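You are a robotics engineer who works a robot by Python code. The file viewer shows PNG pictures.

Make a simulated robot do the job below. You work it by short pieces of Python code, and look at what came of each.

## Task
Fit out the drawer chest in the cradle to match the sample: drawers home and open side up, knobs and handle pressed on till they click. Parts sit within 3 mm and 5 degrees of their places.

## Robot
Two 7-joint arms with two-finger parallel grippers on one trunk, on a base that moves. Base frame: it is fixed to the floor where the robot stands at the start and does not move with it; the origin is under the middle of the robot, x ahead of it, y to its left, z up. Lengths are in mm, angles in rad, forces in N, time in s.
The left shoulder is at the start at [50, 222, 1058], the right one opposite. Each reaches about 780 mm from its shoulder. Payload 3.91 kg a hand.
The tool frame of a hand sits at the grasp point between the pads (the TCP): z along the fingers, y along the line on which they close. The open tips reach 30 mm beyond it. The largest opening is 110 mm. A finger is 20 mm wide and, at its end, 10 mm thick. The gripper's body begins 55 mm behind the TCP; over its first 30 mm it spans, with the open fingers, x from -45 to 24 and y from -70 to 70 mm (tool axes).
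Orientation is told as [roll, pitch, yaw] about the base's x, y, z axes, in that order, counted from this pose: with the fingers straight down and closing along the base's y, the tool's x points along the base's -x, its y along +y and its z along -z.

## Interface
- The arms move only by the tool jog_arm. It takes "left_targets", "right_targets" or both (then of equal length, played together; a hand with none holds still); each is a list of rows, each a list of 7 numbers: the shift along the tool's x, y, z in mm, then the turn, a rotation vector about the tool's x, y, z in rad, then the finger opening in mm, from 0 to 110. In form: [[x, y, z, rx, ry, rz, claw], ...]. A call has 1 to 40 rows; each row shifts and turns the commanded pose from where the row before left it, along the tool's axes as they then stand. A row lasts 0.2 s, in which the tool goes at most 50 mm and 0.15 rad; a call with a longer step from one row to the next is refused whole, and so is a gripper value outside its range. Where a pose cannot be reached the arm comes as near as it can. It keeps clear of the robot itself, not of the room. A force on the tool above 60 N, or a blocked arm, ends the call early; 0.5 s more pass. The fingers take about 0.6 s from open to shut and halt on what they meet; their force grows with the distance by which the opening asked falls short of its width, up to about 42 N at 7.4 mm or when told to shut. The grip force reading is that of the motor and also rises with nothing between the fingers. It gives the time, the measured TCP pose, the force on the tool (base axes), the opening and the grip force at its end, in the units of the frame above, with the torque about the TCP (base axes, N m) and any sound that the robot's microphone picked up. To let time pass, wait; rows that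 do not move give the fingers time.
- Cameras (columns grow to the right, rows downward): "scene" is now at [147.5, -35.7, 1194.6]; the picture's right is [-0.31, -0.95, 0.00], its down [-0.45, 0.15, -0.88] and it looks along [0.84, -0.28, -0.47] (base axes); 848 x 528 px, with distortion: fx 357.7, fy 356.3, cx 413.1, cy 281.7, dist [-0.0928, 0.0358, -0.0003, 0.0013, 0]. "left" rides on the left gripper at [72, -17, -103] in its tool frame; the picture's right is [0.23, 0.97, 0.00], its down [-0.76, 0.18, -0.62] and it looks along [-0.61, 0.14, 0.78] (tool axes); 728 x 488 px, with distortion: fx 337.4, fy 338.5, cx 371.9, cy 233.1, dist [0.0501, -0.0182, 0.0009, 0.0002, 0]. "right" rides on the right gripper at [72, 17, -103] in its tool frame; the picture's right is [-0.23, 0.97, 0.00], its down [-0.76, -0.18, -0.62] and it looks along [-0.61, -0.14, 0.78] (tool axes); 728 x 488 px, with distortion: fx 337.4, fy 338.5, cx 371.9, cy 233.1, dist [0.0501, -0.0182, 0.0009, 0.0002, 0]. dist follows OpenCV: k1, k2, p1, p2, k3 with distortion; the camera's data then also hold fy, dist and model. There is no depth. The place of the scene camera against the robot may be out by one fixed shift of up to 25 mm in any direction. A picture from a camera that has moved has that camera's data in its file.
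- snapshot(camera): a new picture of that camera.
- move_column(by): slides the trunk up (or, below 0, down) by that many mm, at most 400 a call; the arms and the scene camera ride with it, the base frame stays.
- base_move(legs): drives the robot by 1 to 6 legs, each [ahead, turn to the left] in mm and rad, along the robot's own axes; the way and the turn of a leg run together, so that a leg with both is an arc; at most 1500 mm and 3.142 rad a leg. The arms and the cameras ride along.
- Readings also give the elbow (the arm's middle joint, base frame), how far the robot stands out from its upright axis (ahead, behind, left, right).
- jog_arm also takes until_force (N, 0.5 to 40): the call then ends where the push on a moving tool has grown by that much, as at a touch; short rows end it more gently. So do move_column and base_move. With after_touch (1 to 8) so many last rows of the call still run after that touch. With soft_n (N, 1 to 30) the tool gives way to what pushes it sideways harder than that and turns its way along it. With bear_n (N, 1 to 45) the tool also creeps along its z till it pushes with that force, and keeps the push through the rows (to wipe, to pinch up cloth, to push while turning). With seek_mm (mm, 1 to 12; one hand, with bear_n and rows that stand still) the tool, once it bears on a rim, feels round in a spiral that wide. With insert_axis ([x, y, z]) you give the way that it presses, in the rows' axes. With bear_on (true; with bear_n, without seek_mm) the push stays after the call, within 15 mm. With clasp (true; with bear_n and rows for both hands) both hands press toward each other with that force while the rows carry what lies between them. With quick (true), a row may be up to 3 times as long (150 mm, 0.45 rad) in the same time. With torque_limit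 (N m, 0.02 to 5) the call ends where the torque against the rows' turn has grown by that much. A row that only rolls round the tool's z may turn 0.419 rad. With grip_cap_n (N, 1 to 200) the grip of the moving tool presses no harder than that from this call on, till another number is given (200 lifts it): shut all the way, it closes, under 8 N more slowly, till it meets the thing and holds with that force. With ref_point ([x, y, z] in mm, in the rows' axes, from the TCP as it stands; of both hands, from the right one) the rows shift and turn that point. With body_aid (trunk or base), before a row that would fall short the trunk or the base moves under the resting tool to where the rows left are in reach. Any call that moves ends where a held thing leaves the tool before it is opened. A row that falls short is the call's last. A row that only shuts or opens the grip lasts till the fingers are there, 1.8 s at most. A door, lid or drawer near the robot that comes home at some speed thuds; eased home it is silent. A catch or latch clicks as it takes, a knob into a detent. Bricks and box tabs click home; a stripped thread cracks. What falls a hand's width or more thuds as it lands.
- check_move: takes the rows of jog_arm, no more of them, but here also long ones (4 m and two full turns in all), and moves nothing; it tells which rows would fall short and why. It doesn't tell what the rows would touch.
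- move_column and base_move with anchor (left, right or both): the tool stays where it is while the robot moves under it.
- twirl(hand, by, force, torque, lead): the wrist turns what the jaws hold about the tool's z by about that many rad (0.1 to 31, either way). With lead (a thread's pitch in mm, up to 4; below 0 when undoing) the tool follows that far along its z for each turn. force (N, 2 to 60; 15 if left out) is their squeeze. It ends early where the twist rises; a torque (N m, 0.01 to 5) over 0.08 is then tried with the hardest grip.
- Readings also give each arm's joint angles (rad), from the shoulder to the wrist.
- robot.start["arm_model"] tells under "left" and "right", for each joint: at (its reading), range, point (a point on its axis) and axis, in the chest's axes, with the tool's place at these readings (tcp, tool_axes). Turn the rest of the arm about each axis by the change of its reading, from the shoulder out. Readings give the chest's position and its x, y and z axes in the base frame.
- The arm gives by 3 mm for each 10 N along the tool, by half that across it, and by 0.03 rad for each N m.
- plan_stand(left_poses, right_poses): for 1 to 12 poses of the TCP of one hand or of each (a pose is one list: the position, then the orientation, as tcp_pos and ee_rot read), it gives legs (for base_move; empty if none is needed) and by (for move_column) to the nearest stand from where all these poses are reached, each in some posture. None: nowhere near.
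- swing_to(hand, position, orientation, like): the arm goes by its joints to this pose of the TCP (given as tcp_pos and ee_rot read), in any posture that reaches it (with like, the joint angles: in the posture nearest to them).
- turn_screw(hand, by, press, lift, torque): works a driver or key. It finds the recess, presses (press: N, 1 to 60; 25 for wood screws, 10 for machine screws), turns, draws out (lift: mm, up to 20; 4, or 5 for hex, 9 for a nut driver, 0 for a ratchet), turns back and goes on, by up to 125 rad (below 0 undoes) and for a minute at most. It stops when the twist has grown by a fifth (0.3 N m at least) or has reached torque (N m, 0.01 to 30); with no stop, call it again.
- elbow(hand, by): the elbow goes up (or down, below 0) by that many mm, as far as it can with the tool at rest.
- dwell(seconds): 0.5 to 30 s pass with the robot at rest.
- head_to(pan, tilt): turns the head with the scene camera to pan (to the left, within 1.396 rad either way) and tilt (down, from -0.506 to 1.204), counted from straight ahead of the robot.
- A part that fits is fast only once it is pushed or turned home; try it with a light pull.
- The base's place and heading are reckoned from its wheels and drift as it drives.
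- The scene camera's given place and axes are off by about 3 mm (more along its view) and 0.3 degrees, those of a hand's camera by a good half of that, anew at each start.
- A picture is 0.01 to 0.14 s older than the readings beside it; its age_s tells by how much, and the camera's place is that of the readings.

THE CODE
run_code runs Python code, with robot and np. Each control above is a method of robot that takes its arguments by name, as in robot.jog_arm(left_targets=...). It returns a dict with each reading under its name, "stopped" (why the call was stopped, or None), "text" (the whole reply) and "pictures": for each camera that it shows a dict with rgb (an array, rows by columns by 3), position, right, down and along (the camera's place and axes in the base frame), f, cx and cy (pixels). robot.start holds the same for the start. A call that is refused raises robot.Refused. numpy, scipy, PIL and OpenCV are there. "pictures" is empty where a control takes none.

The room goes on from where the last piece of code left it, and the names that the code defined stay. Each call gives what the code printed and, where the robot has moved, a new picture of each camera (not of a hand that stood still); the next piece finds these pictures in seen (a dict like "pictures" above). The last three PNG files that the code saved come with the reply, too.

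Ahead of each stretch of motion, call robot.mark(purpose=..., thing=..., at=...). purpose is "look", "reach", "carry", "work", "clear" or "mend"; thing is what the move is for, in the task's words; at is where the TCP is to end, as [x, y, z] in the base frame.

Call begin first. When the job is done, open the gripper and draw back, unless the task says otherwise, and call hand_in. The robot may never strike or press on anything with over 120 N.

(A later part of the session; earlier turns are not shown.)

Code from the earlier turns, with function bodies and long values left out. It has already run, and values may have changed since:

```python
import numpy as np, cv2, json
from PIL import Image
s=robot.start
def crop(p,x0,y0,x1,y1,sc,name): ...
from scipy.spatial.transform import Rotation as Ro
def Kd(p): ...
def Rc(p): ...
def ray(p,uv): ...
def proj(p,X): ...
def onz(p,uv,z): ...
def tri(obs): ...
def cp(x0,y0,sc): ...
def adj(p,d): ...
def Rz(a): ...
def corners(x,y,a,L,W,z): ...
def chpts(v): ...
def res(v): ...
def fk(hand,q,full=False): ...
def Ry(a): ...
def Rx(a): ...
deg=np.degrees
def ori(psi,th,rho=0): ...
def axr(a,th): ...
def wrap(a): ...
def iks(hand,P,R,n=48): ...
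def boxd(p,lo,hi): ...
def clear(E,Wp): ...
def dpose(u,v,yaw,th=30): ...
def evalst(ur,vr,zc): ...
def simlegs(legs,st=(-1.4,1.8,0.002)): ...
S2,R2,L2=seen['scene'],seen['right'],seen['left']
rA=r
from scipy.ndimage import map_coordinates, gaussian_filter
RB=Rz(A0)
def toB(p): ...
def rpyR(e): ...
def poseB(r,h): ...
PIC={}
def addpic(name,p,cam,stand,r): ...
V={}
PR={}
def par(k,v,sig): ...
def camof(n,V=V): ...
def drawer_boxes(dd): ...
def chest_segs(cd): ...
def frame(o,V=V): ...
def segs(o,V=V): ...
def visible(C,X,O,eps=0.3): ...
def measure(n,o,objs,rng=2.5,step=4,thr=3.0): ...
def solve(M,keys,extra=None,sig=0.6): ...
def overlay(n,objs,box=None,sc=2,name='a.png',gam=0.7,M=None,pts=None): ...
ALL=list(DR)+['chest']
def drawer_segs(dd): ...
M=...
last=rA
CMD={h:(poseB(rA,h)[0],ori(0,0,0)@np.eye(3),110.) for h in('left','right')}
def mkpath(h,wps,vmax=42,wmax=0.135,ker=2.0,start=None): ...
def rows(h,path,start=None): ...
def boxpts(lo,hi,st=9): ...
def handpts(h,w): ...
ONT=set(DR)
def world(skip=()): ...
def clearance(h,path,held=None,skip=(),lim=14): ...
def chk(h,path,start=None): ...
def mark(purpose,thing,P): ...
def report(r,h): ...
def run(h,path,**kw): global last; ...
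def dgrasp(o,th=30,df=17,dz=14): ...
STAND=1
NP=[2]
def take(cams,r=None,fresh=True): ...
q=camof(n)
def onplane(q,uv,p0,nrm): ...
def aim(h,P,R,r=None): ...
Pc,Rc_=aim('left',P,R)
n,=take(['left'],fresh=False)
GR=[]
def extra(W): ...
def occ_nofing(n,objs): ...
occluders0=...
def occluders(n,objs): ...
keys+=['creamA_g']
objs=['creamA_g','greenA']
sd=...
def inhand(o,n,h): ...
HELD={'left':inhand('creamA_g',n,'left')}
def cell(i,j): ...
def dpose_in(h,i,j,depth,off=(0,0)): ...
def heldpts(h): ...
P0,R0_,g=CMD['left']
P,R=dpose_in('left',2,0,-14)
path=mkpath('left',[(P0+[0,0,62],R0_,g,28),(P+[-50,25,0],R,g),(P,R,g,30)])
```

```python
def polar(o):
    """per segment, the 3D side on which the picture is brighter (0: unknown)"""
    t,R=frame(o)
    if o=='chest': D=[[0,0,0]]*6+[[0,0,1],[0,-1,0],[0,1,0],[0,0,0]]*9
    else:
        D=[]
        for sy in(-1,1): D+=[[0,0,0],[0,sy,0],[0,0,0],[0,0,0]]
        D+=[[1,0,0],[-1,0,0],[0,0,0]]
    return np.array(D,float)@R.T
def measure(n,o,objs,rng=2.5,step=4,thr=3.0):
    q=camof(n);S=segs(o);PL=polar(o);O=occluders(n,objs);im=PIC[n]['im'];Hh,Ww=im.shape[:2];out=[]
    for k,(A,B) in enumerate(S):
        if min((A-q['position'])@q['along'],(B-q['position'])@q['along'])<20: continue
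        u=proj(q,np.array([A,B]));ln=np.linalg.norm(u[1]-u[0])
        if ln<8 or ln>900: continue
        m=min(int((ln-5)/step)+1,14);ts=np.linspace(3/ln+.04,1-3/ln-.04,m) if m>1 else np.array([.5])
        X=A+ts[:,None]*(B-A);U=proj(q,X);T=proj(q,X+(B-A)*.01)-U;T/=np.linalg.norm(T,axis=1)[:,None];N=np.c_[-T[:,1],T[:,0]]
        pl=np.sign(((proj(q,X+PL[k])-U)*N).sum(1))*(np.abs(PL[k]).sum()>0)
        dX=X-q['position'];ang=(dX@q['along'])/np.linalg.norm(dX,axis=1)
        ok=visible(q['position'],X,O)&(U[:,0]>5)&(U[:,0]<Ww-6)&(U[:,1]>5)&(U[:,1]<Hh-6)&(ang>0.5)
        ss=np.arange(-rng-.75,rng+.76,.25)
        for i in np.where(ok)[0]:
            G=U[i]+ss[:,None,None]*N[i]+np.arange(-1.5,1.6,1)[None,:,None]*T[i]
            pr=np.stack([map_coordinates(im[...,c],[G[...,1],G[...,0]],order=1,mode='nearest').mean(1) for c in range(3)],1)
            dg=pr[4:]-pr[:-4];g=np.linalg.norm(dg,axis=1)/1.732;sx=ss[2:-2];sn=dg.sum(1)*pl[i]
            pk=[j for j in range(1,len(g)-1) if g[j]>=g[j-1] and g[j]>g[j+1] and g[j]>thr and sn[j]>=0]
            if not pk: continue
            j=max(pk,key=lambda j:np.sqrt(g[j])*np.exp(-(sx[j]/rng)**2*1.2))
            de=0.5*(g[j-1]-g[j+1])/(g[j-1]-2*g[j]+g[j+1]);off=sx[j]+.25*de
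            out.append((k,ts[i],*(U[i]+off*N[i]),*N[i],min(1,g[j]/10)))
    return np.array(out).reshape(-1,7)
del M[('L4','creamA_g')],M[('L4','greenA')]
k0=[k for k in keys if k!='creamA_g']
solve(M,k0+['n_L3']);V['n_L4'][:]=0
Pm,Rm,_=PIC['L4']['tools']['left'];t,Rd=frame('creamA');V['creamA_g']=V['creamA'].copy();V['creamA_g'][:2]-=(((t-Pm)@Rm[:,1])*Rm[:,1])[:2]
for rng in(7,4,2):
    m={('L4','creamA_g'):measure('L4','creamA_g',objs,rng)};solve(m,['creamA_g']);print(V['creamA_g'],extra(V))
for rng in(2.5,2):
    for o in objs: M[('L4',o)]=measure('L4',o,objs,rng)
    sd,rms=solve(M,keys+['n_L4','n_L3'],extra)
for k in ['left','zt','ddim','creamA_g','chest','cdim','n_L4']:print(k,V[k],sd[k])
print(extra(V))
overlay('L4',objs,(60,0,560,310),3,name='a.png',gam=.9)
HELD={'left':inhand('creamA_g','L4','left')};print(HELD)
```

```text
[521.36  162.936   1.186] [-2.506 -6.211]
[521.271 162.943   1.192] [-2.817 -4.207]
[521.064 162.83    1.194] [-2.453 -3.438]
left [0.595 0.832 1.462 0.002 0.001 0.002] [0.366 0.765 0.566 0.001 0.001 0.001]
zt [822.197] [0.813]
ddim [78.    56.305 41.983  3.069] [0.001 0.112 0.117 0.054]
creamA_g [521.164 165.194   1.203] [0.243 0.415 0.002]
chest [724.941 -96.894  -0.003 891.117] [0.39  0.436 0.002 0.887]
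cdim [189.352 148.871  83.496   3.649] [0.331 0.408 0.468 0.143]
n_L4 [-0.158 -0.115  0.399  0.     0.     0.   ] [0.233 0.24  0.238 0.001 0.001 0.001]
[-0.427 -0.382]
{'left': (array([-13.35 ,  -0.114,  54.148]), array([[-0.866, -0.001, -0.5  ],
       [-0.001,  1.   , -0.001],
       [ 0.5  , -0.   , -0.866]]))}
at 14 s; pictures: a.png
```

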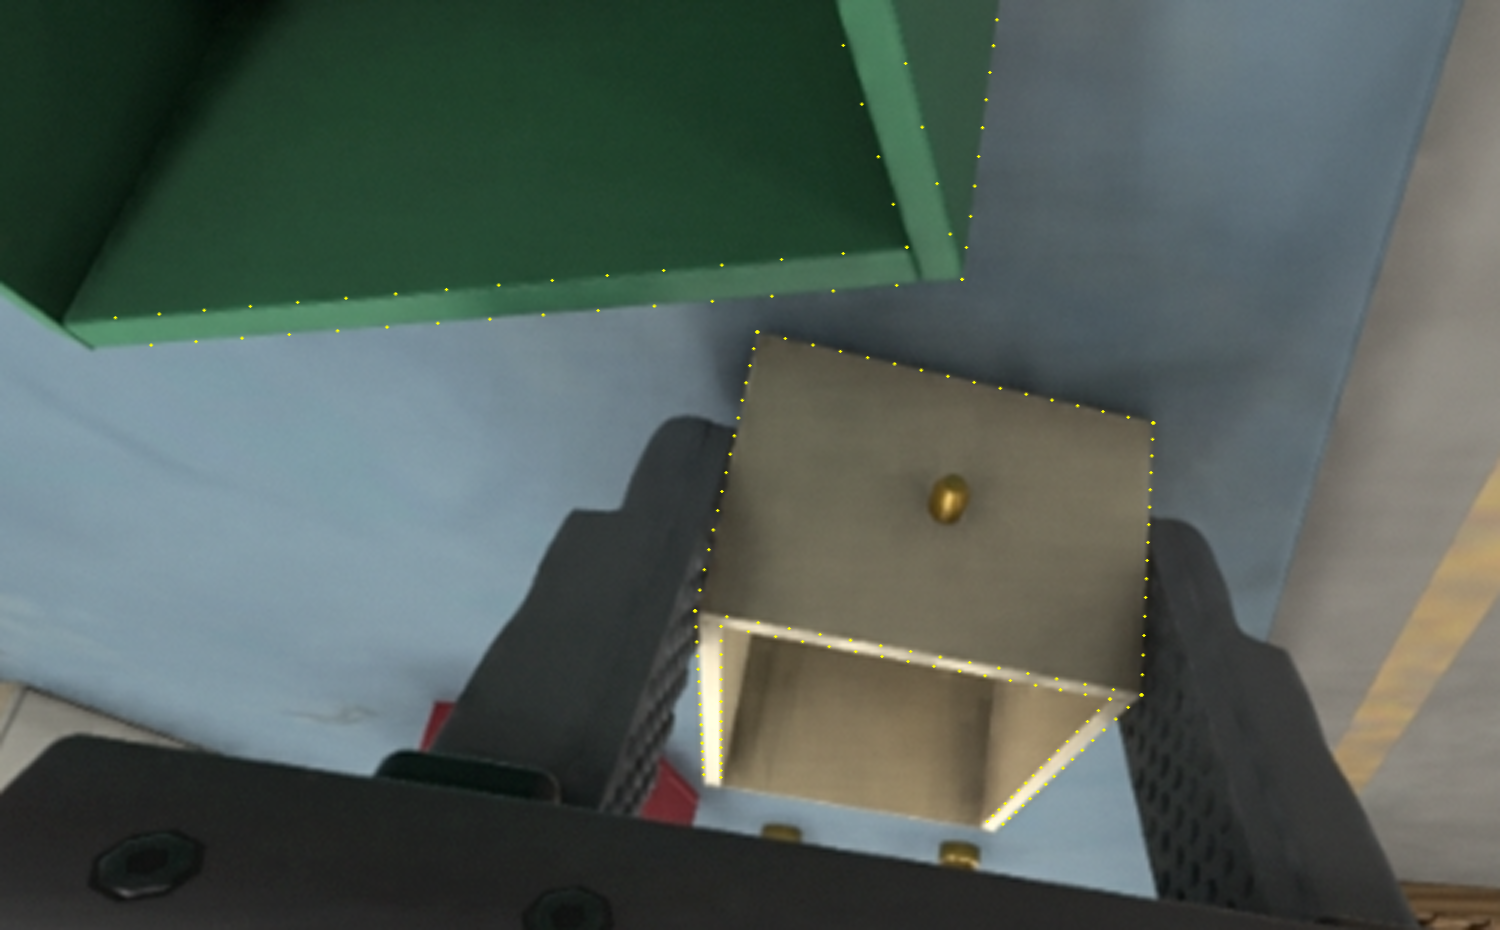

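```python
P0,R0_,g=CMD['left'];P,R=dpose_in('left',2,0,-14)
path=mkpath('left',[(P0+[0,0,62],R0_,g,28),(P+[-45,20,0],R,g),(P,R,g,30)])
print(clearance('left',path,heldpts('left')))
mark('carry','cream drawer',dpose_in('left',2,0,48)[0])
r=run('left',path)
```

```text
{('held', 'table'): (7.7, 0), ('held', 'chest'): (8.6, 14)}
left t 17.8 stop None P [ 633.46  -157.052  936.4  ] err [0.372 1.339 0.051] rot [ 0.05   0.286 -0.051] F [0.67  0.204 0.   ] T [ 0.007  0.012 -0.01 ] w 55.9 36.7 q [1.751, -0.176, -2.009, 1.642, -1.951, 1.241, -1.185] elb [ 561.694  101.247 1229.7  ]
    left joints allow a turn about the tool's z of: [1.92, -4.712]
at 18 s; pictures: scene, left
```

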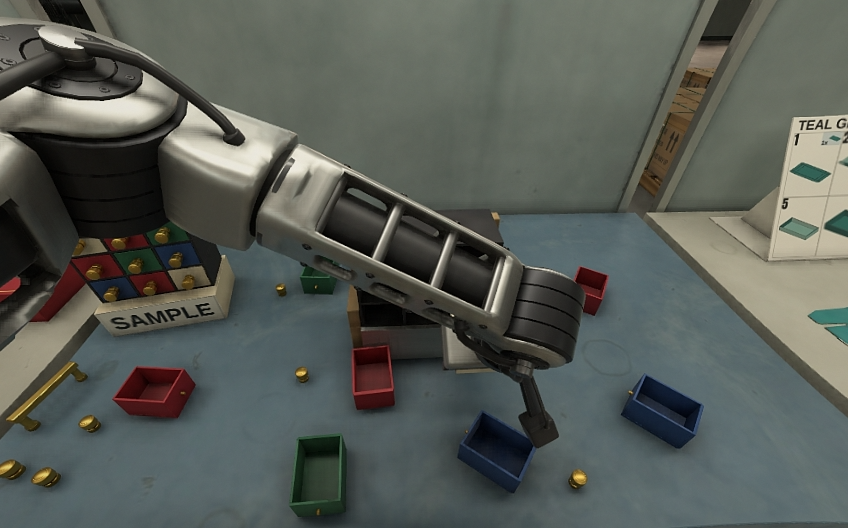

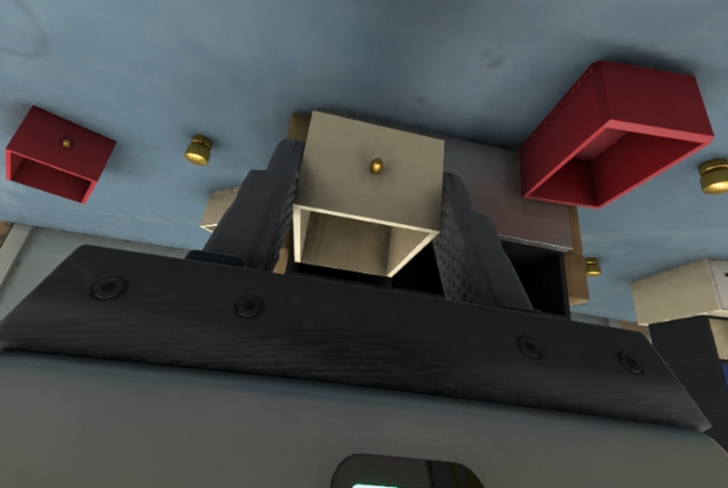

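```python
def take(cams,r=None,navg=3):
    NP[0]+=1;o=[]
    for c in cams:
        ps=[robot.snapshot(camera=c)['pictures'][c] for _ in range(navg)]
        p=dict(ps[-1]);p['rgb']=np.mean([np.array(a['rgb'],float) for a in ps],0)
        for k in('position','right','down','along'):p[k]=np.mean([a[k] for a in ps],0)
        n=c[0].upper()+str(NP[0]);addpic(n,p,c,STAND,r or last);par('n_'+n,[0]*6,[.3,.3,.3,.0007,.0007,.0007]);o.append(n)
    return o
def heldobj(name,n,h):
    P,R,w=PIC[n]['tools'][h];p,Rr=HELD[h];Rw=R@Rr;yaw=np.arctan2(Rw[1,0],Rw[0,0]);rv=Ro.from_matrix(Rz(-yaw)@Rw).as_rotvec()
    par(name,[*(P+R@p),rv[0],rv[1],yaw],[3,3,3,.02,.02,.02])
n,=take(['left'],navg=4);heldobj('held',n,'left')
objs=['held','chest','redB','redC']
def crop2(n,x0,y0,x1,y1,sc,name,gam=0.6,gain=1.):
    im=np.array(PIC[n]['p']['rgb'],float)[y0:y1,x0:x1];a=np.clip(255*(gain*im/255)**gam,0,255).astype(np.uint8)
    Image.fromarray(cv2.resize(a,None,fx=sc,fy=sc,interpolation=cv2.INTER_CUBIC)[::-1,::-1]).save(name)
crop2(n,270,180,600,330,5,'a.png',0.7,3)
overlay(n,objs,(270,90,600,330),5,name='b.png',gam=.5)
```

```text
at 18 s; pictures: a.png, b.png
```

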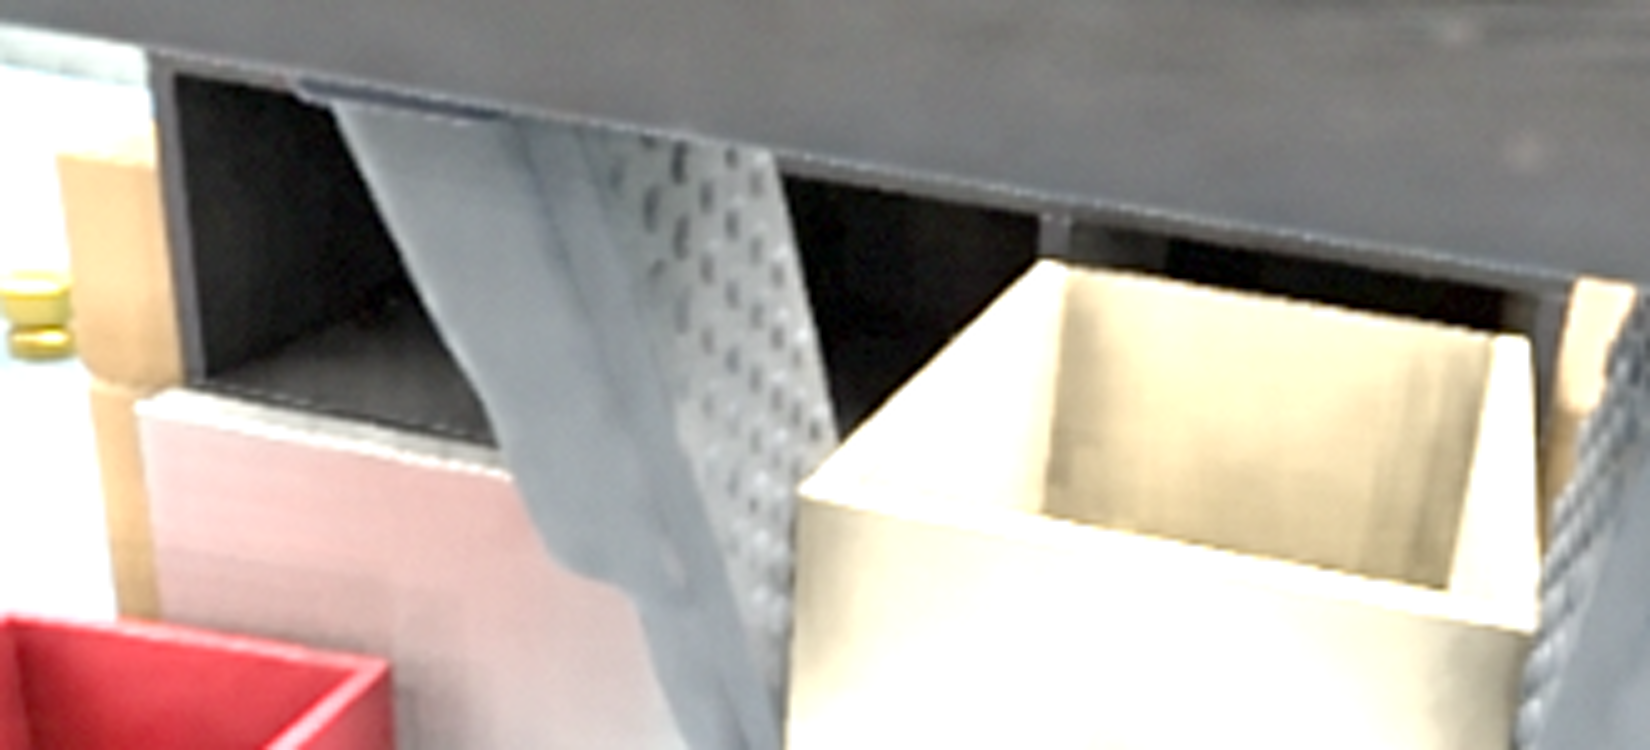

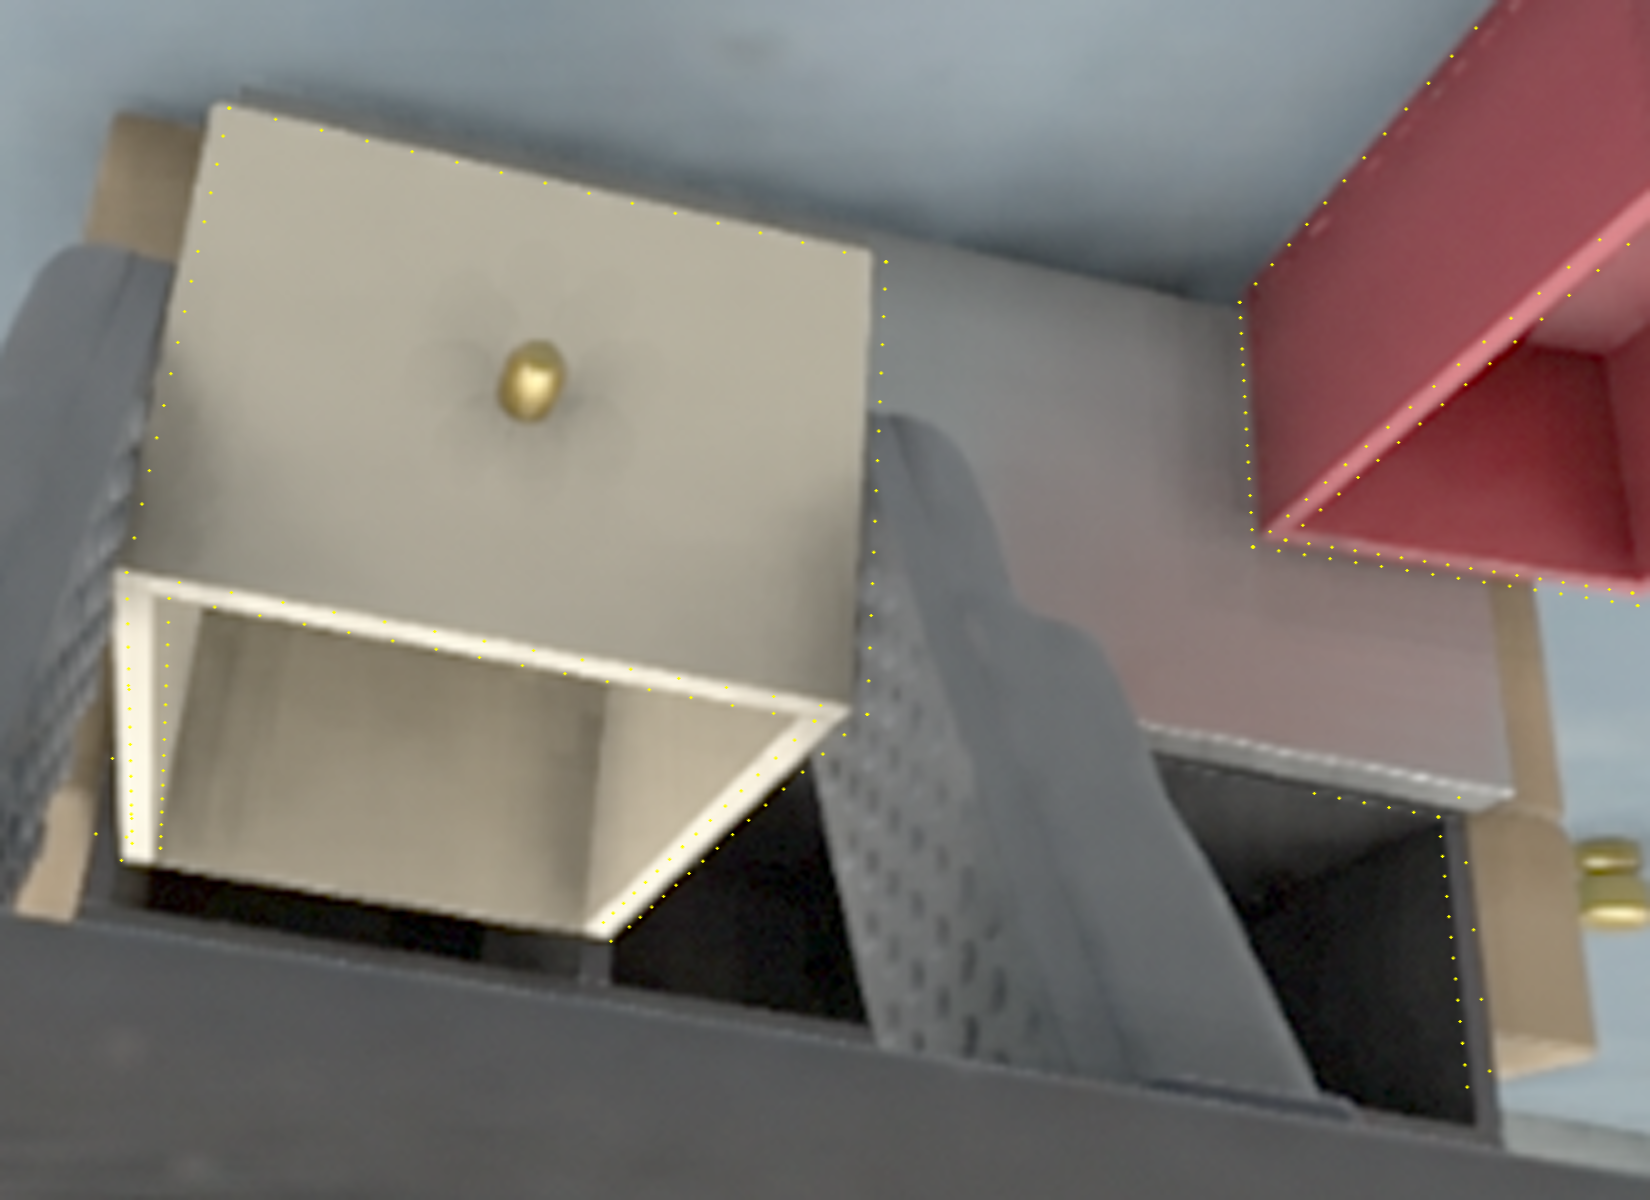

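```python
for n,e in PIC.items():
    if e['cam']!='scene':
        P,R,w=e['tools'][e['cam']];p=e['p'];print(n,R.T@(p['position']-P),deg(Ro.from_matrix(R.T@Rc(p)).as_rotvec()))
for i in range(4):
    a=robot.snapshot(camera='left');p=a['pictures']['left'];print(p['position'],p['right'],p['along'],a.get('left_tcp_pos'),a.get('left_ee_rot'))
print(a['text'])
def fkB(r,h):
    P,R=fk(h,np.array(r[h+'_joint angles']));Ax=np.array(r['chest axes']).T
    return (Ax@P+r['chest position'])@RB,RB.T@Ax@R
for rr in(s,rA,last):
    for h in('left','right'):
        P,R=fkB(rr,h);Pm,Rm=poseB(rr,h);print(h,P-Pm,deg(Ro.from_matrix(R@Rm.T).as_rotvec()))
```

```text
R0 [  71.767   16.547 -103.584] [-27.308 -34.643  98.761]
L0 [  72.915  -15.124 -103.315] [-32.412 -25.904  73.754]
R2 [  73.078   16.674 -103.327] [-27.454 -34.517  98.696]
L2 [  72.303  -16.168 -103.916] [-32.466 -25.853  73.769]
L3 [  73.398  -16.147 -104.6  ] [-32.53  -25.79   73.778]
L4 [  72.641  -16.222 -103.291] [-32.469 -25.918  73.832]
L5 [  72.664  -17.828 -103.697] [-32.558 -25.798  73.589]
[ 445.4 -318.3  990.4] [ 0.096  0.989 -0.115] [ 0.916 -0.133 -0.377] None None
[ 445.4 -318.3  990.4] [ 0.096  0.989 -0.115] [ 0.916 -0.133 -0.377] None None
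[ 445.4 -318.3  990.4] [ 0.096  0.989 -0.115] [ 0.916 -0.133 -0.377] None None
[ 445.4 -318.3  990.4] [ 0.096  0.989 -0.115] [ 0.916 -0.133 -0.377] None None
taken
left [-0.52   2.276  0.123] [-0.016  0.013  0.009]
right [0.163 0.576 0.586] [-0.026 -0.063 -0.077]
left [-0.012  2.3    0.14 ] [-0.031  0.019 -0.034]
right [ 0.645  1.163 -0.53 ] [-0.033  0.063  0.022]
left [-0.186  0.359 -0.466] [-0.034  0.002  0.121]
right [ 0.139  0.404 -0.304] [-0.018 -0.142  0.092]
at 18 s; pictures: none, as the robot has not moved
```

```python
MNT={}
for h,sg in(('left',-1),('right',1)):
    rs=[Ro.from_matrix(e['tools'][h][1].T@Rc(e['p'])) for e in PIC.values() if e['cam']==h]
    MNT[h]=(np.array([72.4,16.6*sg,-103.45]),Ro.concatenate(rs).mean().as_matrix())
def toolfromcam(p,h): 
    R=Rc(p)@MNT[h][1].T;return p['position']-R@MNT[h][0],R
errs={'L3':[0.48,1.414,0.164],'L4':[1.288,0.624,-0.524],'L5':[0.372,1.339,0.051],'L2':[0,0,0]}
for n in('L2','L3','L4','L5'):
    P,R,w=PIC[n]['tools']['left'];Pc,Rcam=toolfromcam(PIC[n]['p'],'left');print(n,'cam-cmd',Pc-P+errs[n],'tcp-cmd',errs[n],deg(Ro.from_matrix(Rcam@R.T).as_rotvec()))
p=toB(robot.snapshot(camera='right')['pictures']['right']);print(toolfromcam(p,'right')[0],poseB(last,'right')[0],toolfromcam(PIC['R2']['p'],'right')[0],poseB(rA,'right')[0])
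p=robot.snapshot(camera='scene')['pictures']['scene'];print(p['position']-last['chest position'],S2['position']-rA['chest position'])
print(S2['position'],p['position'],seen['scene']['position'])
```

```text
L2 cam-cmd [0.076 0.386 0.445] tcp-cmd [0, 0, 0] [-0.008  0.015 -0.024]
L3 cam-cmd [-0.581  0.247  0.634] tcp-cmd [0.48, 1.414, 0.164] [0.001 0.07  0.029]
L4 cam-cmd [ 1.061  0.625 -0.728] tcp-cmd [1.288, 0.624, -0.524] [ 0.034  0.025 -0.099]
L5 cam-cmd [-0.006  0.381  0.169] tcp-cmd [0.372, 1.339, 0.051] [-0.054 -0.025  0.16 ]
[ 554.983 -379.088 1350.286] [ 555.611 -379.327 1350.4  ] [ 554.911 -379.185 1350.278] [ 555.545 -379.452 1350.4  ]
[135.4 -47.  112.1] [134.3 -47.8 111.7]
[ 336.5 -162.  1298.9] [ 336.6 -161.9 1298.2] [ 336.6 -161.9 1298.2]
at 18 s; pictures: none, as the robot has not moved
```

```python
def fuse(n):
    e=PIC[n];h=e['cam']
    if h=='scene' or e.get('fused'):return
    P,R,w=e['tools'][h];Pc,Rcam=toolfromcam(e['p'],h);R=Ro.from_matrix([R,Rcam]).mean().as_matrix();P=(P+Pc)/2
    e['tools'][h]=(P,R,w);e['p']['position']=P+R@MNT[h][0];e['p']['right'],e['p']['down'],e['p']['along']=(R@MNT[h][1]).T;e.pop('R',None);e['fused']=True
for n in PIC:
    fuse(n);PR['n_'+n]=(np.zeros(6),np.array([.35,.35,.35,.0008,.0008,.0008])*(1.5 if PIC[n]['cam']=='scene' else 1))
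def toolof(n,h,W=V):
    e=PIC[n];P,R,w=e['tools'][h]
    if h==e['cam']:
        dd=W['n_'+n];Q=Ro.from_rotvec(dd[3:]).as_matrix();C=e['p']['position'];P=Q@(P-C)+C+dd[:3];R=Q@R
    st=W['st%d'%e['stand']];Q=Rz(st[2]);o=np.array([720,-100,0.])
    return Q@(P-o)+o+[st[0],st[1],0],Q@R
def extra(W):
    r=[]
    for o,n,h in GR:
        P,R=toolof(n,h,W);t,Rd=frame(o,W)
        r+=[((t+Rd@[-27,0,27]-P)@R[:,1])/0.15,(Rd[:,0]@R[:,1])/0.003]
    return np.array(r)
def inhand(o,n,h):
    P,R=toolof(n,h);t,Rd=frame(o);return R.T@(t-P),R.T@Rd
def take(cams,r=None,navg=3):
    NP[0]+=1;o=[]
    for c in cams:
        ps=[robot.snapshot(camera=c)['pictures'][c] for _ in range(navg)]
        p=dict(ps[-1]);p['rgb']=np.mean([np.array(a['rgb'],float) for a in ps],0)
        n=c[0].upper()+str(NP[0]);addpic(n,p,c,STAND,r or last);fuse(n);par('n_'+n,[0]*6,np.array([.35,.35,.35,.0008,.0008,.0008])*(1.5 if c=='scene' else 1));o.append(n)
    return o
def occluders(n,objs):
    O=[]
    for o in objs:
        t,R=frame(o)
        if o=='chest':
            W,H,D,_=V['cdim'];O+=[(t,R,[0,-W/2,0],[D,W/2,H]),(t,R,[-5,-W/2,-75],[D,W/2,0]),(t,R,[5,-W/2-14,-75],[D+14,W/2+14,32]),(t,R,[D,-W/2-14,-75],[D+14,W/2+14,H-15])]
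        else: O+=[(t,R,*b) for b in drawer_boxes(V['ddim'])]
    for h,(_,_,w) in PIC[n]['tools'].items():
        P,R=toolof(n,h)
        O+=[(P,R,[-11,w/2+.3,-60],[10.5,w/2+12,31]),(P,R,[-11,-w/2-12,-60],[10.5,-w/2-.3,31]),(P,R,[-11,w/2+.3,-60],[11,w/2+18,8]),(P,R,[-11,-w/2-18,-60],[11,-w/2-.3,8]),(P,R,[-47,-85,-90],[BX,85,-55])]
        if PIC[n]['cam']!=h: O+=[(P,R,[-55,-55,-260],[55,55,-85]),(P,R,[40,-45,-135],[100,45,-75])]
    return O
q=camof('L5');P,R=toolof('L5','left')
for uv in[(286,273.5),(444,299.5),(570,318.5)]: print((onplane(q,np.array(uv,float),P-55*R[:,2],R[:,2])-P)@R)
BX=10
allkeys=lambda:keys+['n_'+n for n in PIC if any(k[0]==n for k in M)]
sd,rms=solve(M,allkeys(),extra)
HELD['left']=inhand('creamA_g','L4','left');print(HELD)
for k in ['left','zt','chest','cdim']:print(k,V[k],sd[k])
```

```text
[ 20.175 -21.395 -55.   ]
[ 19.916  12.014 -55.   ]
[ 20.48  41.15 -55.  ]
{'left': (array([-13.051,  -0.022,  54.446]), array([[-0.866, -0.001, -0.501],
       [-0.   ,  1.   , -0.   ],
       [ 0.501, -0.   , -0.866]]))}
left [1.062 0.66  1.137 0.002 0.001 0.002] [0.277 0.848 0.643 0.001 0.001 0.001]
zt [822.018] [0.962]
chest [724.888 -96.979  -0.003 891.03 ] [0.531 0.571 0.002 0.989]
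cdim [189.44  148.881  83.568   3.646] [0.375 0.423 0.482 0.143]
at 18 s; pictures: none, as the robot has not moved
```

```python
BX=20.9
def heldobj(name,n,h):
    P,R=toolof(n,h);p,Rr=HELD[h];Rw=R@Rr;yaw=np.arctan2(Rw[1,0],Rw[0,0]);rv=Ro.from_matrix(Rz(-yaw)@Rw).as_rotvec()
    par(name,[*(P+R@p),rv[0],rv[1],yaw],[3,3,3,.02,.02,.02])
n='L5';heldobj('held',n,'left');objs=['held','chest','redB','redC']
for rng in(4,2.5,2):
    for o in objs[1:]: M[(n,o)]=measure(n,o,objs,rng,step=3)
    sd,rms=solve(M,allkeys(),extra);heldobj('held',n,'left')
for k in ['left','zt','ddim','chest','cdim','n_L5']:print(k,V[k],sd[k])
v0=V['held'].copy()
for rng in(3,2): solve({(n,'held'):measure(n,'held',objs,rng)},['held'])
print('held shift',V['held']-v0)
overlay(n,objs,(270,90,600,330),5,name='b.png',gam=.5)
c,Rch=cell(2,0);t,Rd=frame('held');print('back centre rel. cell',Rch.T@(t+Rd@[39,0,21]-c),'front',Rch.T@(t+Rd@[-39,0,21]-c))
```

```text
left [ 1.165  0.225  1.999  0.002 -0.     0.003] [0.24  0.809 0.494 0.001 0.001 0.001]
zt [821.393] [0.9]
ddim [78.    56.2   41.949  3.048] [0.001 0.104 0.11  0.05 ]
chest [724.413 -96.699  -0.004 890.519] [0.421 0.392 0.002 0.875]
cdim [189.171 148.744  83.492   3.561] [0.323 0.35  0.474 0.123]
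n_L5 [ 0.321 -0.101  0.181  0.    -0.001 -0.   ] [0.306 0.305 0.243 0.001 0.001 0.001]
held shift [-0.012 -0.021 -0.351 -0.001 -0.001 -0.002]
back centre rel. cell [-13.13    0.555  -0.055] front [-91.129   0.617   0.219]
at 18 s; pictures: b.png
```

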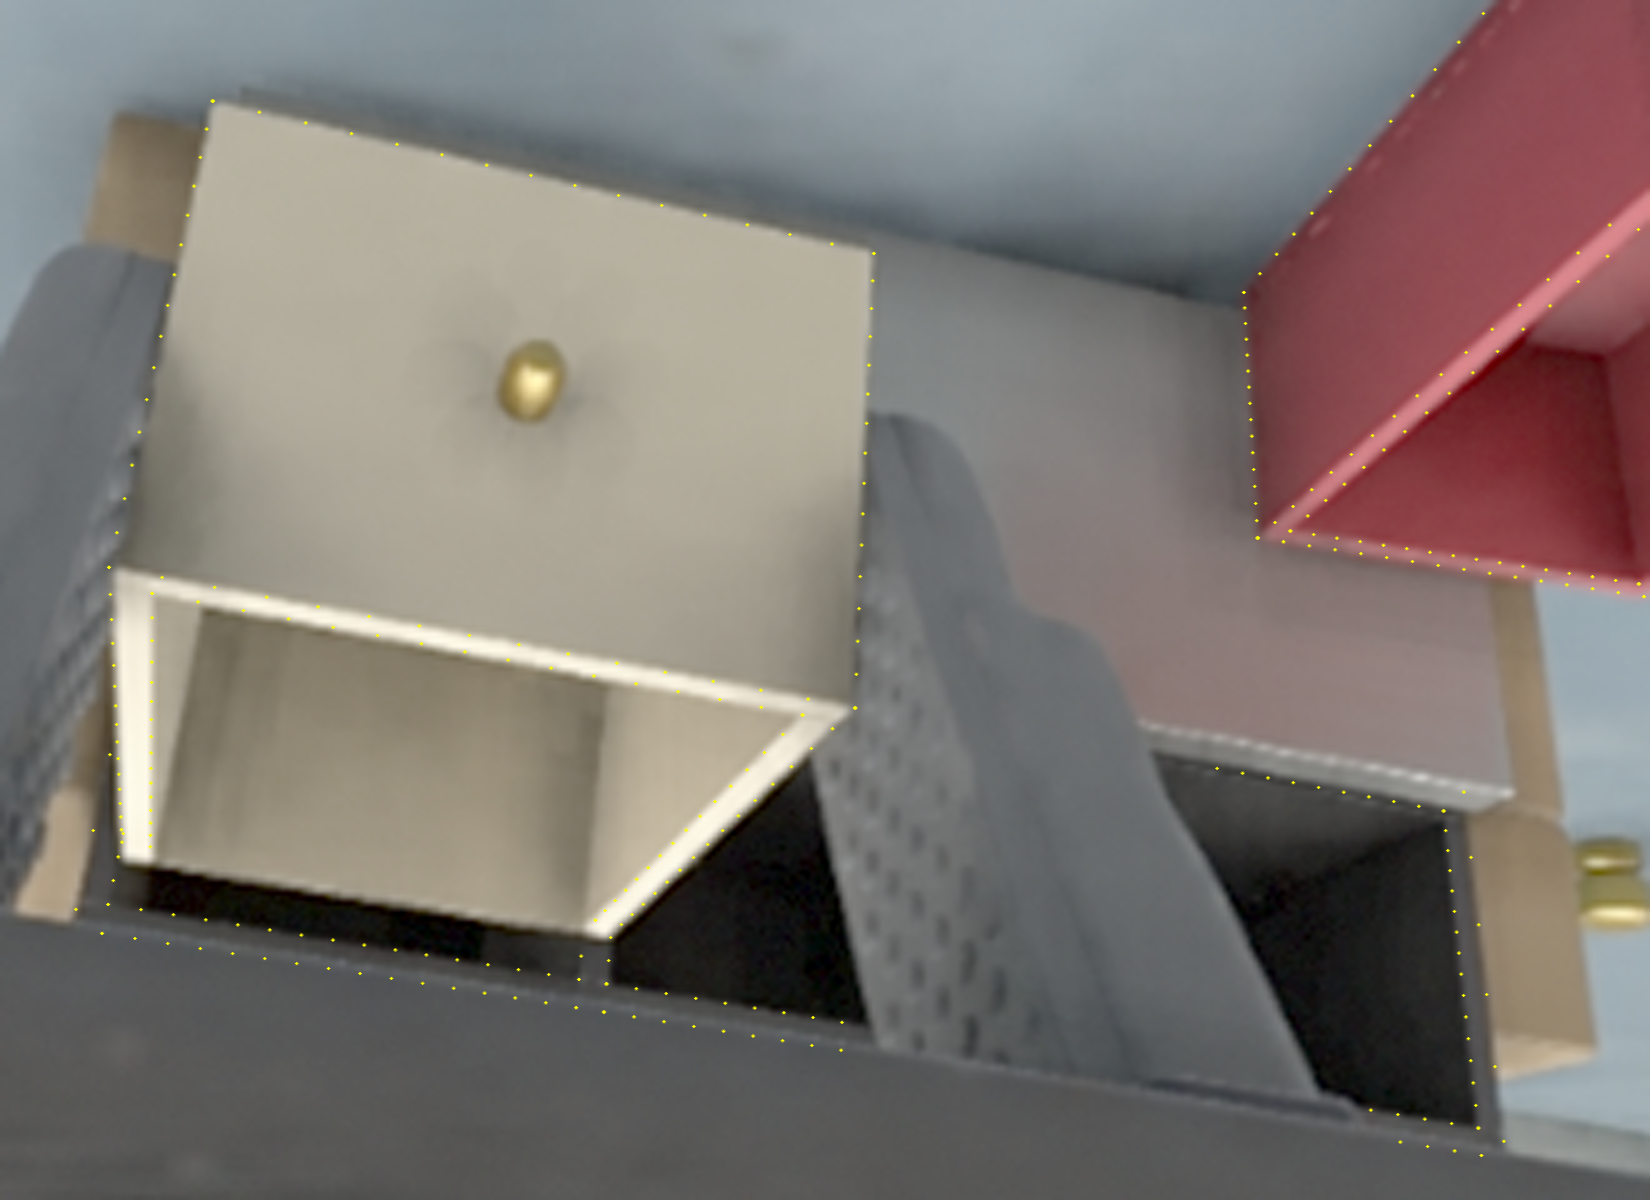

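```python
BX=22.3
def inspath(h,i,j,depth=48,off=(0,0)):
    """correct by what the picture shows, then slide in along the cell"""
    c,Rch=cell(i,j);t,Rd=frame('held');back=t+Rd@[39,0,21];e=Rch.T@(back-c);P0,R0_,g=CMD[h]
    Q=Rch@Rd.T;R1=Q@R0_;P1=P0+(back-P0)-Q@(back-P0)+Rch@[0,off[0]-e[1],off[1]-e[2]]
    n=int(np.ceil((depth-e[0])/5));d=(depth-e[0])/n
    return [(P1+Rch[:,0]*d*k,R1,g) for k in range(1,n+1)]
r=run('left',inspath('left',2,0),until_force=8)
```

```text
left t 20.9 stop None P [ 696.127 -158.223  935.1  ] err [ 1.981  1.019 -1.029] rot [ 0.019 -0.143 -0.153] F [-1.331 -0.092  1.7  ] T [ 0.054 -0.005  0.02 ] w 55.9 37.1 q [1.716, -0.169, -2.023, 1.428, -1.922, 1.162, -1.386] elb [ 561.689  102.291 1218.5  ]
    left joints allow a turn about the tool's z of: [1.571, -4.887]
at 21 s; pictures: scene, left
```

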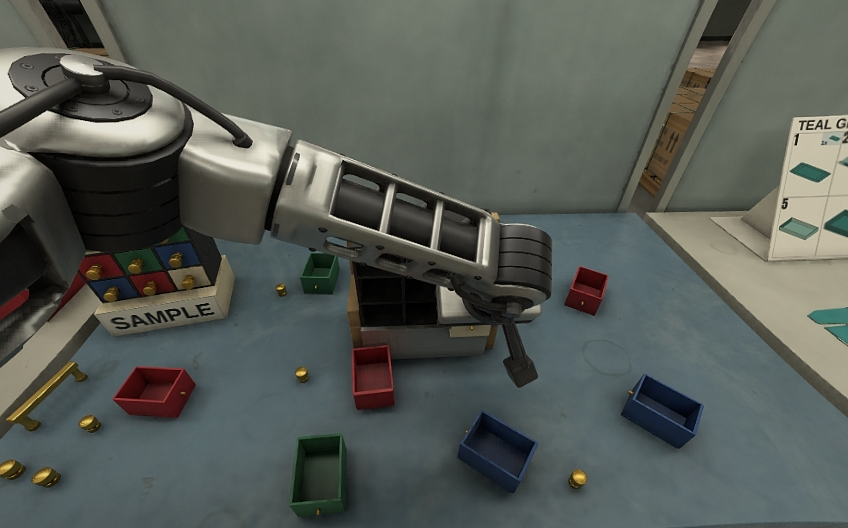

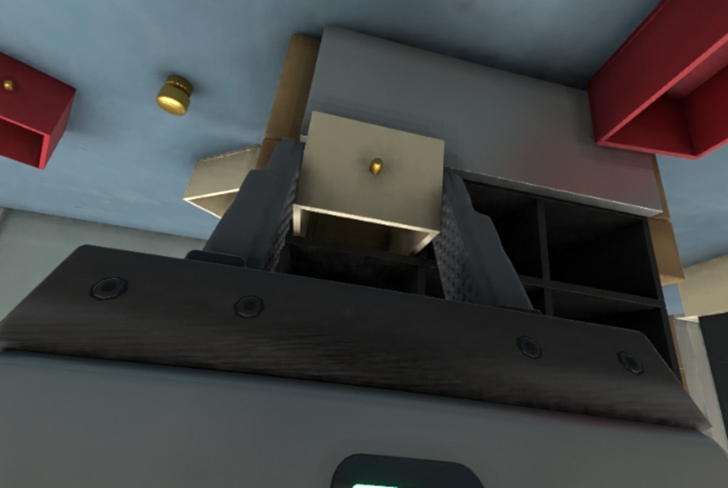

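```python
n6,=take(['left'],navg=2)
def pushhome(h,thing,back=30,extra_=3.0,F=7):
    P0,R0_,g=CMD[h];c,Rch=cell(1,1);ax=Rch[:,0]
    mark('work',thing,P0+ax*5)
    r=run(h,[(P0,R0_,66.),(P0-ax*back*.3,R0_,66.),(P0-ax*back*.8,R0_,66.),(P0-ax*back,R0_,66.),(P0-ax*back,R0_,26.)])
    P1=CMD[h][0];lead=max((R0_@[sx,0,30])@ax for sx in(-10,10))
    dist=(c-P1)@ax-lead+extra_;n=int(np.ceil(dist/4.5))
    r=run(h,[(P1+ax*dist*k/n,R0_,26.) for k in range(1,n+1)],until_force=F)
    print('tip rel. face',(poseB(r,h)[0]-c)@ax+lead)
    return r
r=pushhome('left','cream drawer',extra_=4)
```

```text
left t 22.7 stop None P [ 664.985 -157.579  936.4  ] err [0.838 1.553 0.271] rot [-0.079 -0.143  0.018] F [-0.582 -0.491  0.2  ] T [-0.009  0.029 -0.01 ] w 25.5 0.0 q [1.735, -0.169, -2.019, 1.541, -1.946, 1.201, -1.278] elb [ 562.366  105.216 1225.8  ]
    left joints allow a turn about the tool's z of: [1.745, -4.887]
left t 25.0 stop None P [ 701.631 -159.472  934.9  ] err [-2.81  -0.192 -1.229] rot [-0.029  0.144 -0.125] F [-6.131  0.221 -0.5  ] T [0.018 0.079 0.01 ] w 25.5 0.1 q [1.705, -0.171, -2.021, 1.391, -1.913, 1.152, -1.419] elb [ 563.007  103.112 1212.9  ]
    left joints allow a turn about the tool's z of: [1.571, -4.887]
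tip rel. face 1.190576640647528
at 25 s; pictures: scene, left
```

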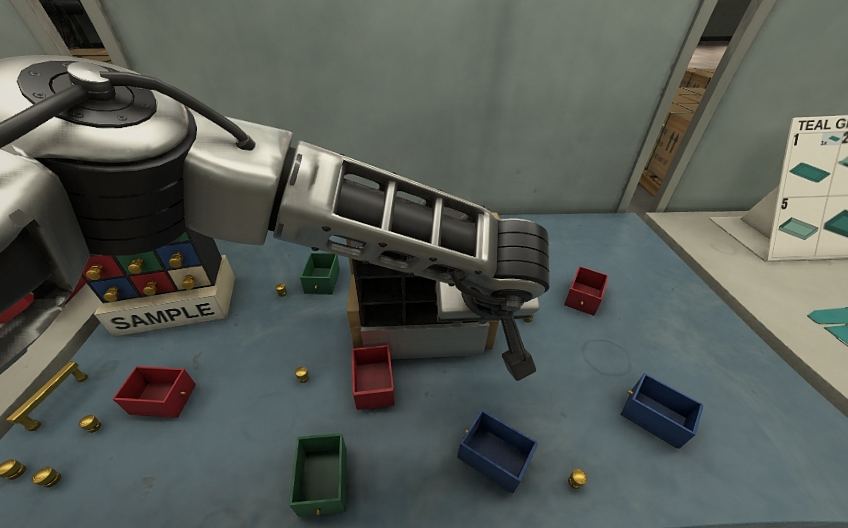

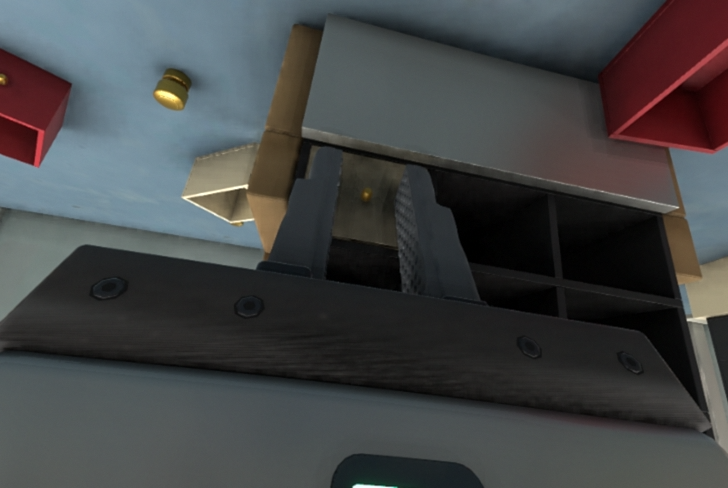

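```python
n7,=take(['left'],navg=2)
HELDOCC={}
heldobj('held',n6,'left')
for rng in(3,2):
    M[(n6,'chest')]=measure(n6,'chest',['held','chest','redB'],rng,step=3);M[(n6,'redB')]=measure(n6,'redB',['chest','redB'],rng)
    m=measure(n7,'chest',['chest','redB'],rng,step=3);M[(n7,'chest')]=m[~np.isin(m[:,0],[6+4*6+k for k in range(4)])]
    M[(n7,'redB')]=measure(n7,'redB',['chest','redB'],rng)
    sd,rms=solve(M,allkeys(),extra)
for k in ['left','zt','ddim','chest','cdim','redA','redB','greenB','n_'+n6,'n_'+n7]:print(k,V[k],sd[k])
overlay(n7,['chest','redB'],(260,80,728,380),3.5,name='a.png',gam=.5)
BIAS={'left':np.array([.5,.7,-.2]),'right':np.zeros(3)}
P0,R0_,g=CMD['left'];P,R=dgrasp('redA');P=P-BIAS['left']
path=mkpath('left',[(P0+[-55,0,5],R0_,40,30),(P+[-15,-40,75],R,76),(P+[0,0,45],R,76,30),(P,R,74,22)])
print(len(path),clearance('left',path));print(chk('left',path)['text'])
```

```text
left [ 1.296  0.315  2.008  0.002 -0.001  0.003] [0.212 0.794 0.451 0.001 0.001 0.001]
zt [821.281] [0.885]
ddim [78.    56.184 41.944  3.023] [0.001 0.097 0.102 0.045]
chest [724.179 -96.881  -0.004 890.425] [0.377 0.277 0.002 0.845]
cdim [189.336 148.949  83.32    3.855] [0.292 0.293 0.466 0.071]
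redA [657.069 303.222   1.477] [0.499 0.518 0.008]
redB [670.696 -16.146   3.226] [0.401 0.29  0.003]
greenB [918.107  93.132  -0.085] [0.774 0.572 0.015]
n_L6 [-0.398 -0.051  0.166  0.     0.     0.   ] [0.255 0.24  0.219 0.001 0.001 0.001]
n_L7 [ 0.701  0.263  0.267  0.    -0.001 -0.001] [0.255 0.244 0.219 0.001 0.001 0.001]
19 {('fing', 'chest'): (3.3, 0), ('fing', 'redA'): (8.6, 18), ('fing', 'table'): (9.2, 18)}
every row is in reach
at 25 s; pictures: scene, a.png
```

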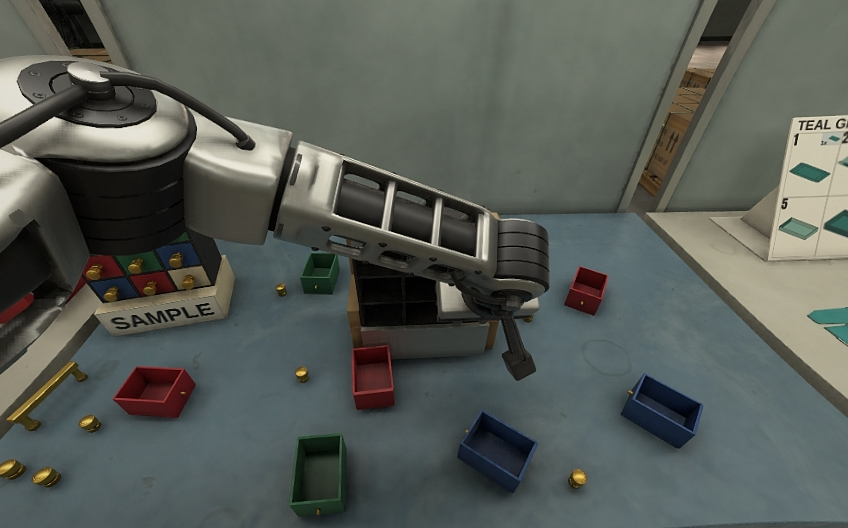

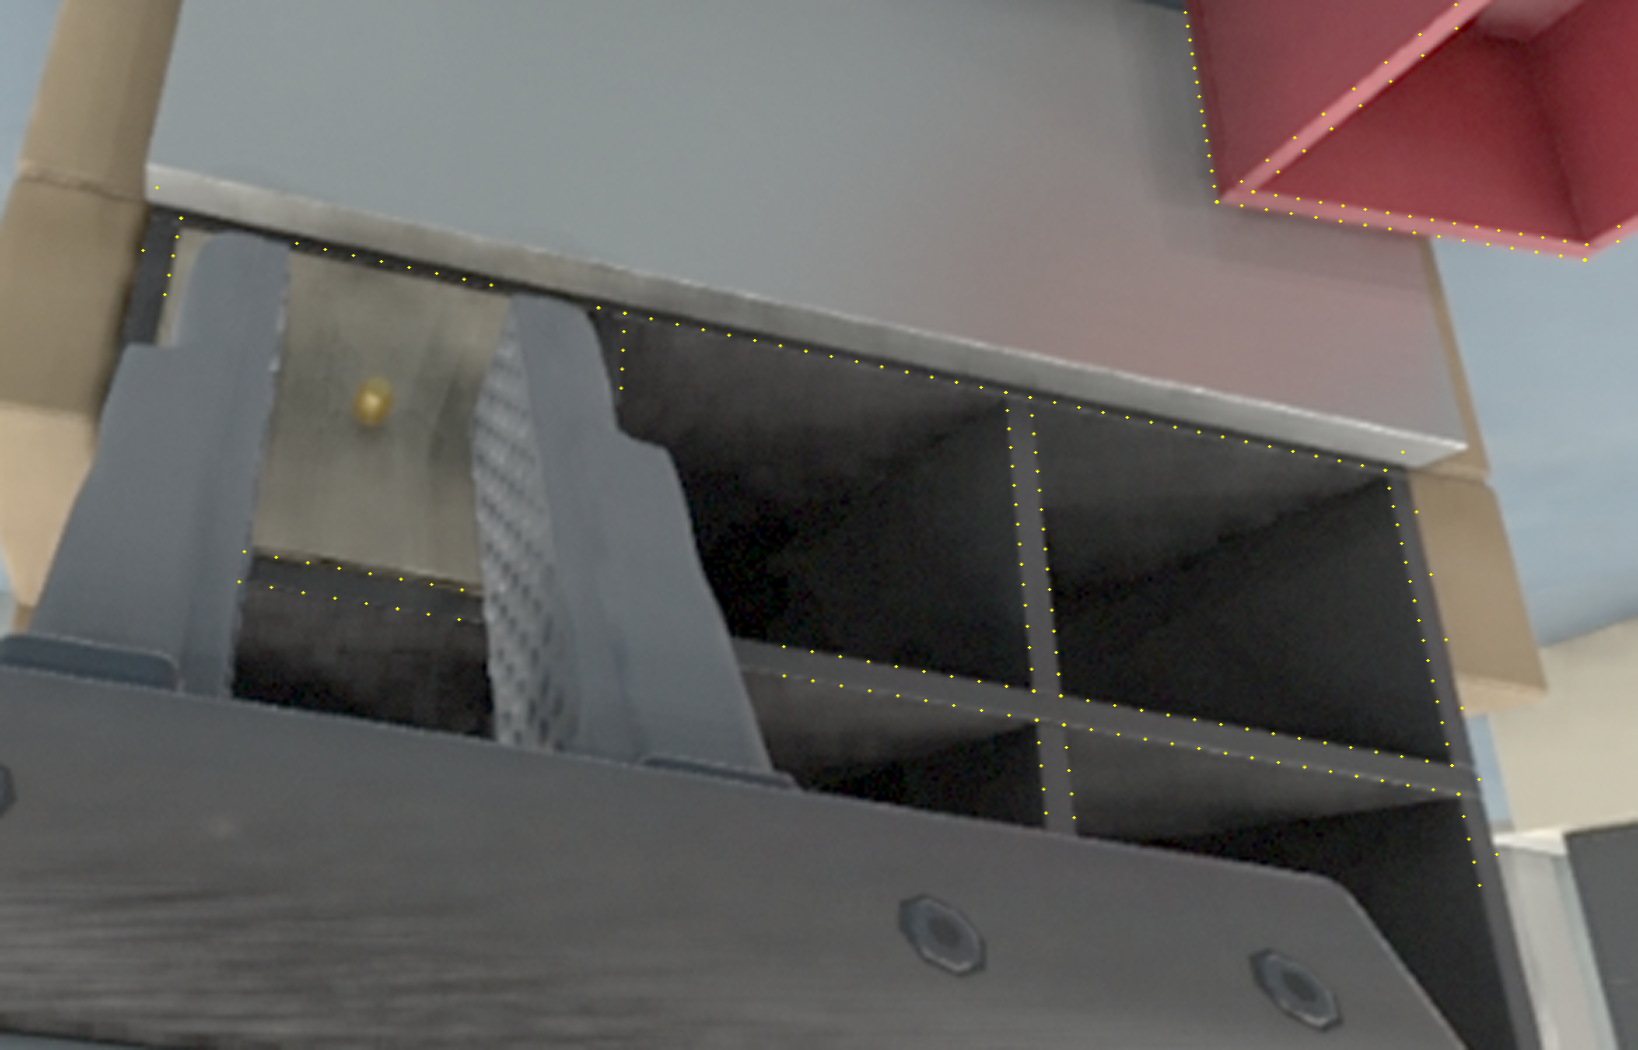

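```python
mark('reach','red drawer',P)
r=run('left',path+[(P,R,47.)])
def gripfit(o,h,others=(),show=True):
    global keys
    n,=take([h],navg=2);Pm,Rm=toolof(n,h);t,Rd=frame(o);v=V[o].copy();y=Rm[:,1];v[2]=np.arctan2(-y[0],y[1])
    if np.cos(v[2]-V[o][2])<0:v[2]+=np.pi
    t=np.array([v[0],v[1],t[2]]);v[:2]-=(((t-Pm)@y)*y)[:2];g=o+'_g';par(g,v,[5,5,.1]);objs=[g]+list(others)
    for rng in(6,3): solve({(n,g):measure(n,g,objs,rng)},[g])
    GR.append((g,n,h));keys=keys+[g]
    for rng in(2.5,2):
        for k in objs: M[(n,k)]=measure(n,k,objs,rng)
        sd,rms=solve(M,[h,'zt',g,'n_'+n],extra)
    HELD[h]=inhand(g,n,h);print(n,h,V[h],'in hand',HELD[h][0],'pitch',deg(np.arcsin(HELD[h][1][2,0])),'gr',extra(V)[-2:],'n',V['n_'+n])
    if show: overlay(n,objs,(200,60,540,310),3,name='a.png',gam=.8)
    ONT.discard(o);return n
gripfit('redA','left')
```

```text
left t 29.5 stop None P [654.261 267.374 861.1  ] err [ 1.166  1.688 -0.362] rot [0.037 0.146 0.214] F [ 0.919  0.071 -0.8  ] T [ 0.004  0.022 -0.02 ] w 55.9 37.6 q [1.635, 0.761, -2.211, 1.768, -1.955, 1.417, -0.531] elb [ 506.746  364.048 1189.4  ]
    left joints allow a turn about the tool's z of: [2.443, -3.665]
L8 left [ 1.285  0.304  2.008  0.002 -0.001  0.003] in hand [-11.989   0.165  52.435] pitch 29.930309919739454 gr [1.274 0.454] n [ 0.005  0.    -0.767 -0.     0.     0.   ]
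at 30 s; pictures: scene, left, a.png
```

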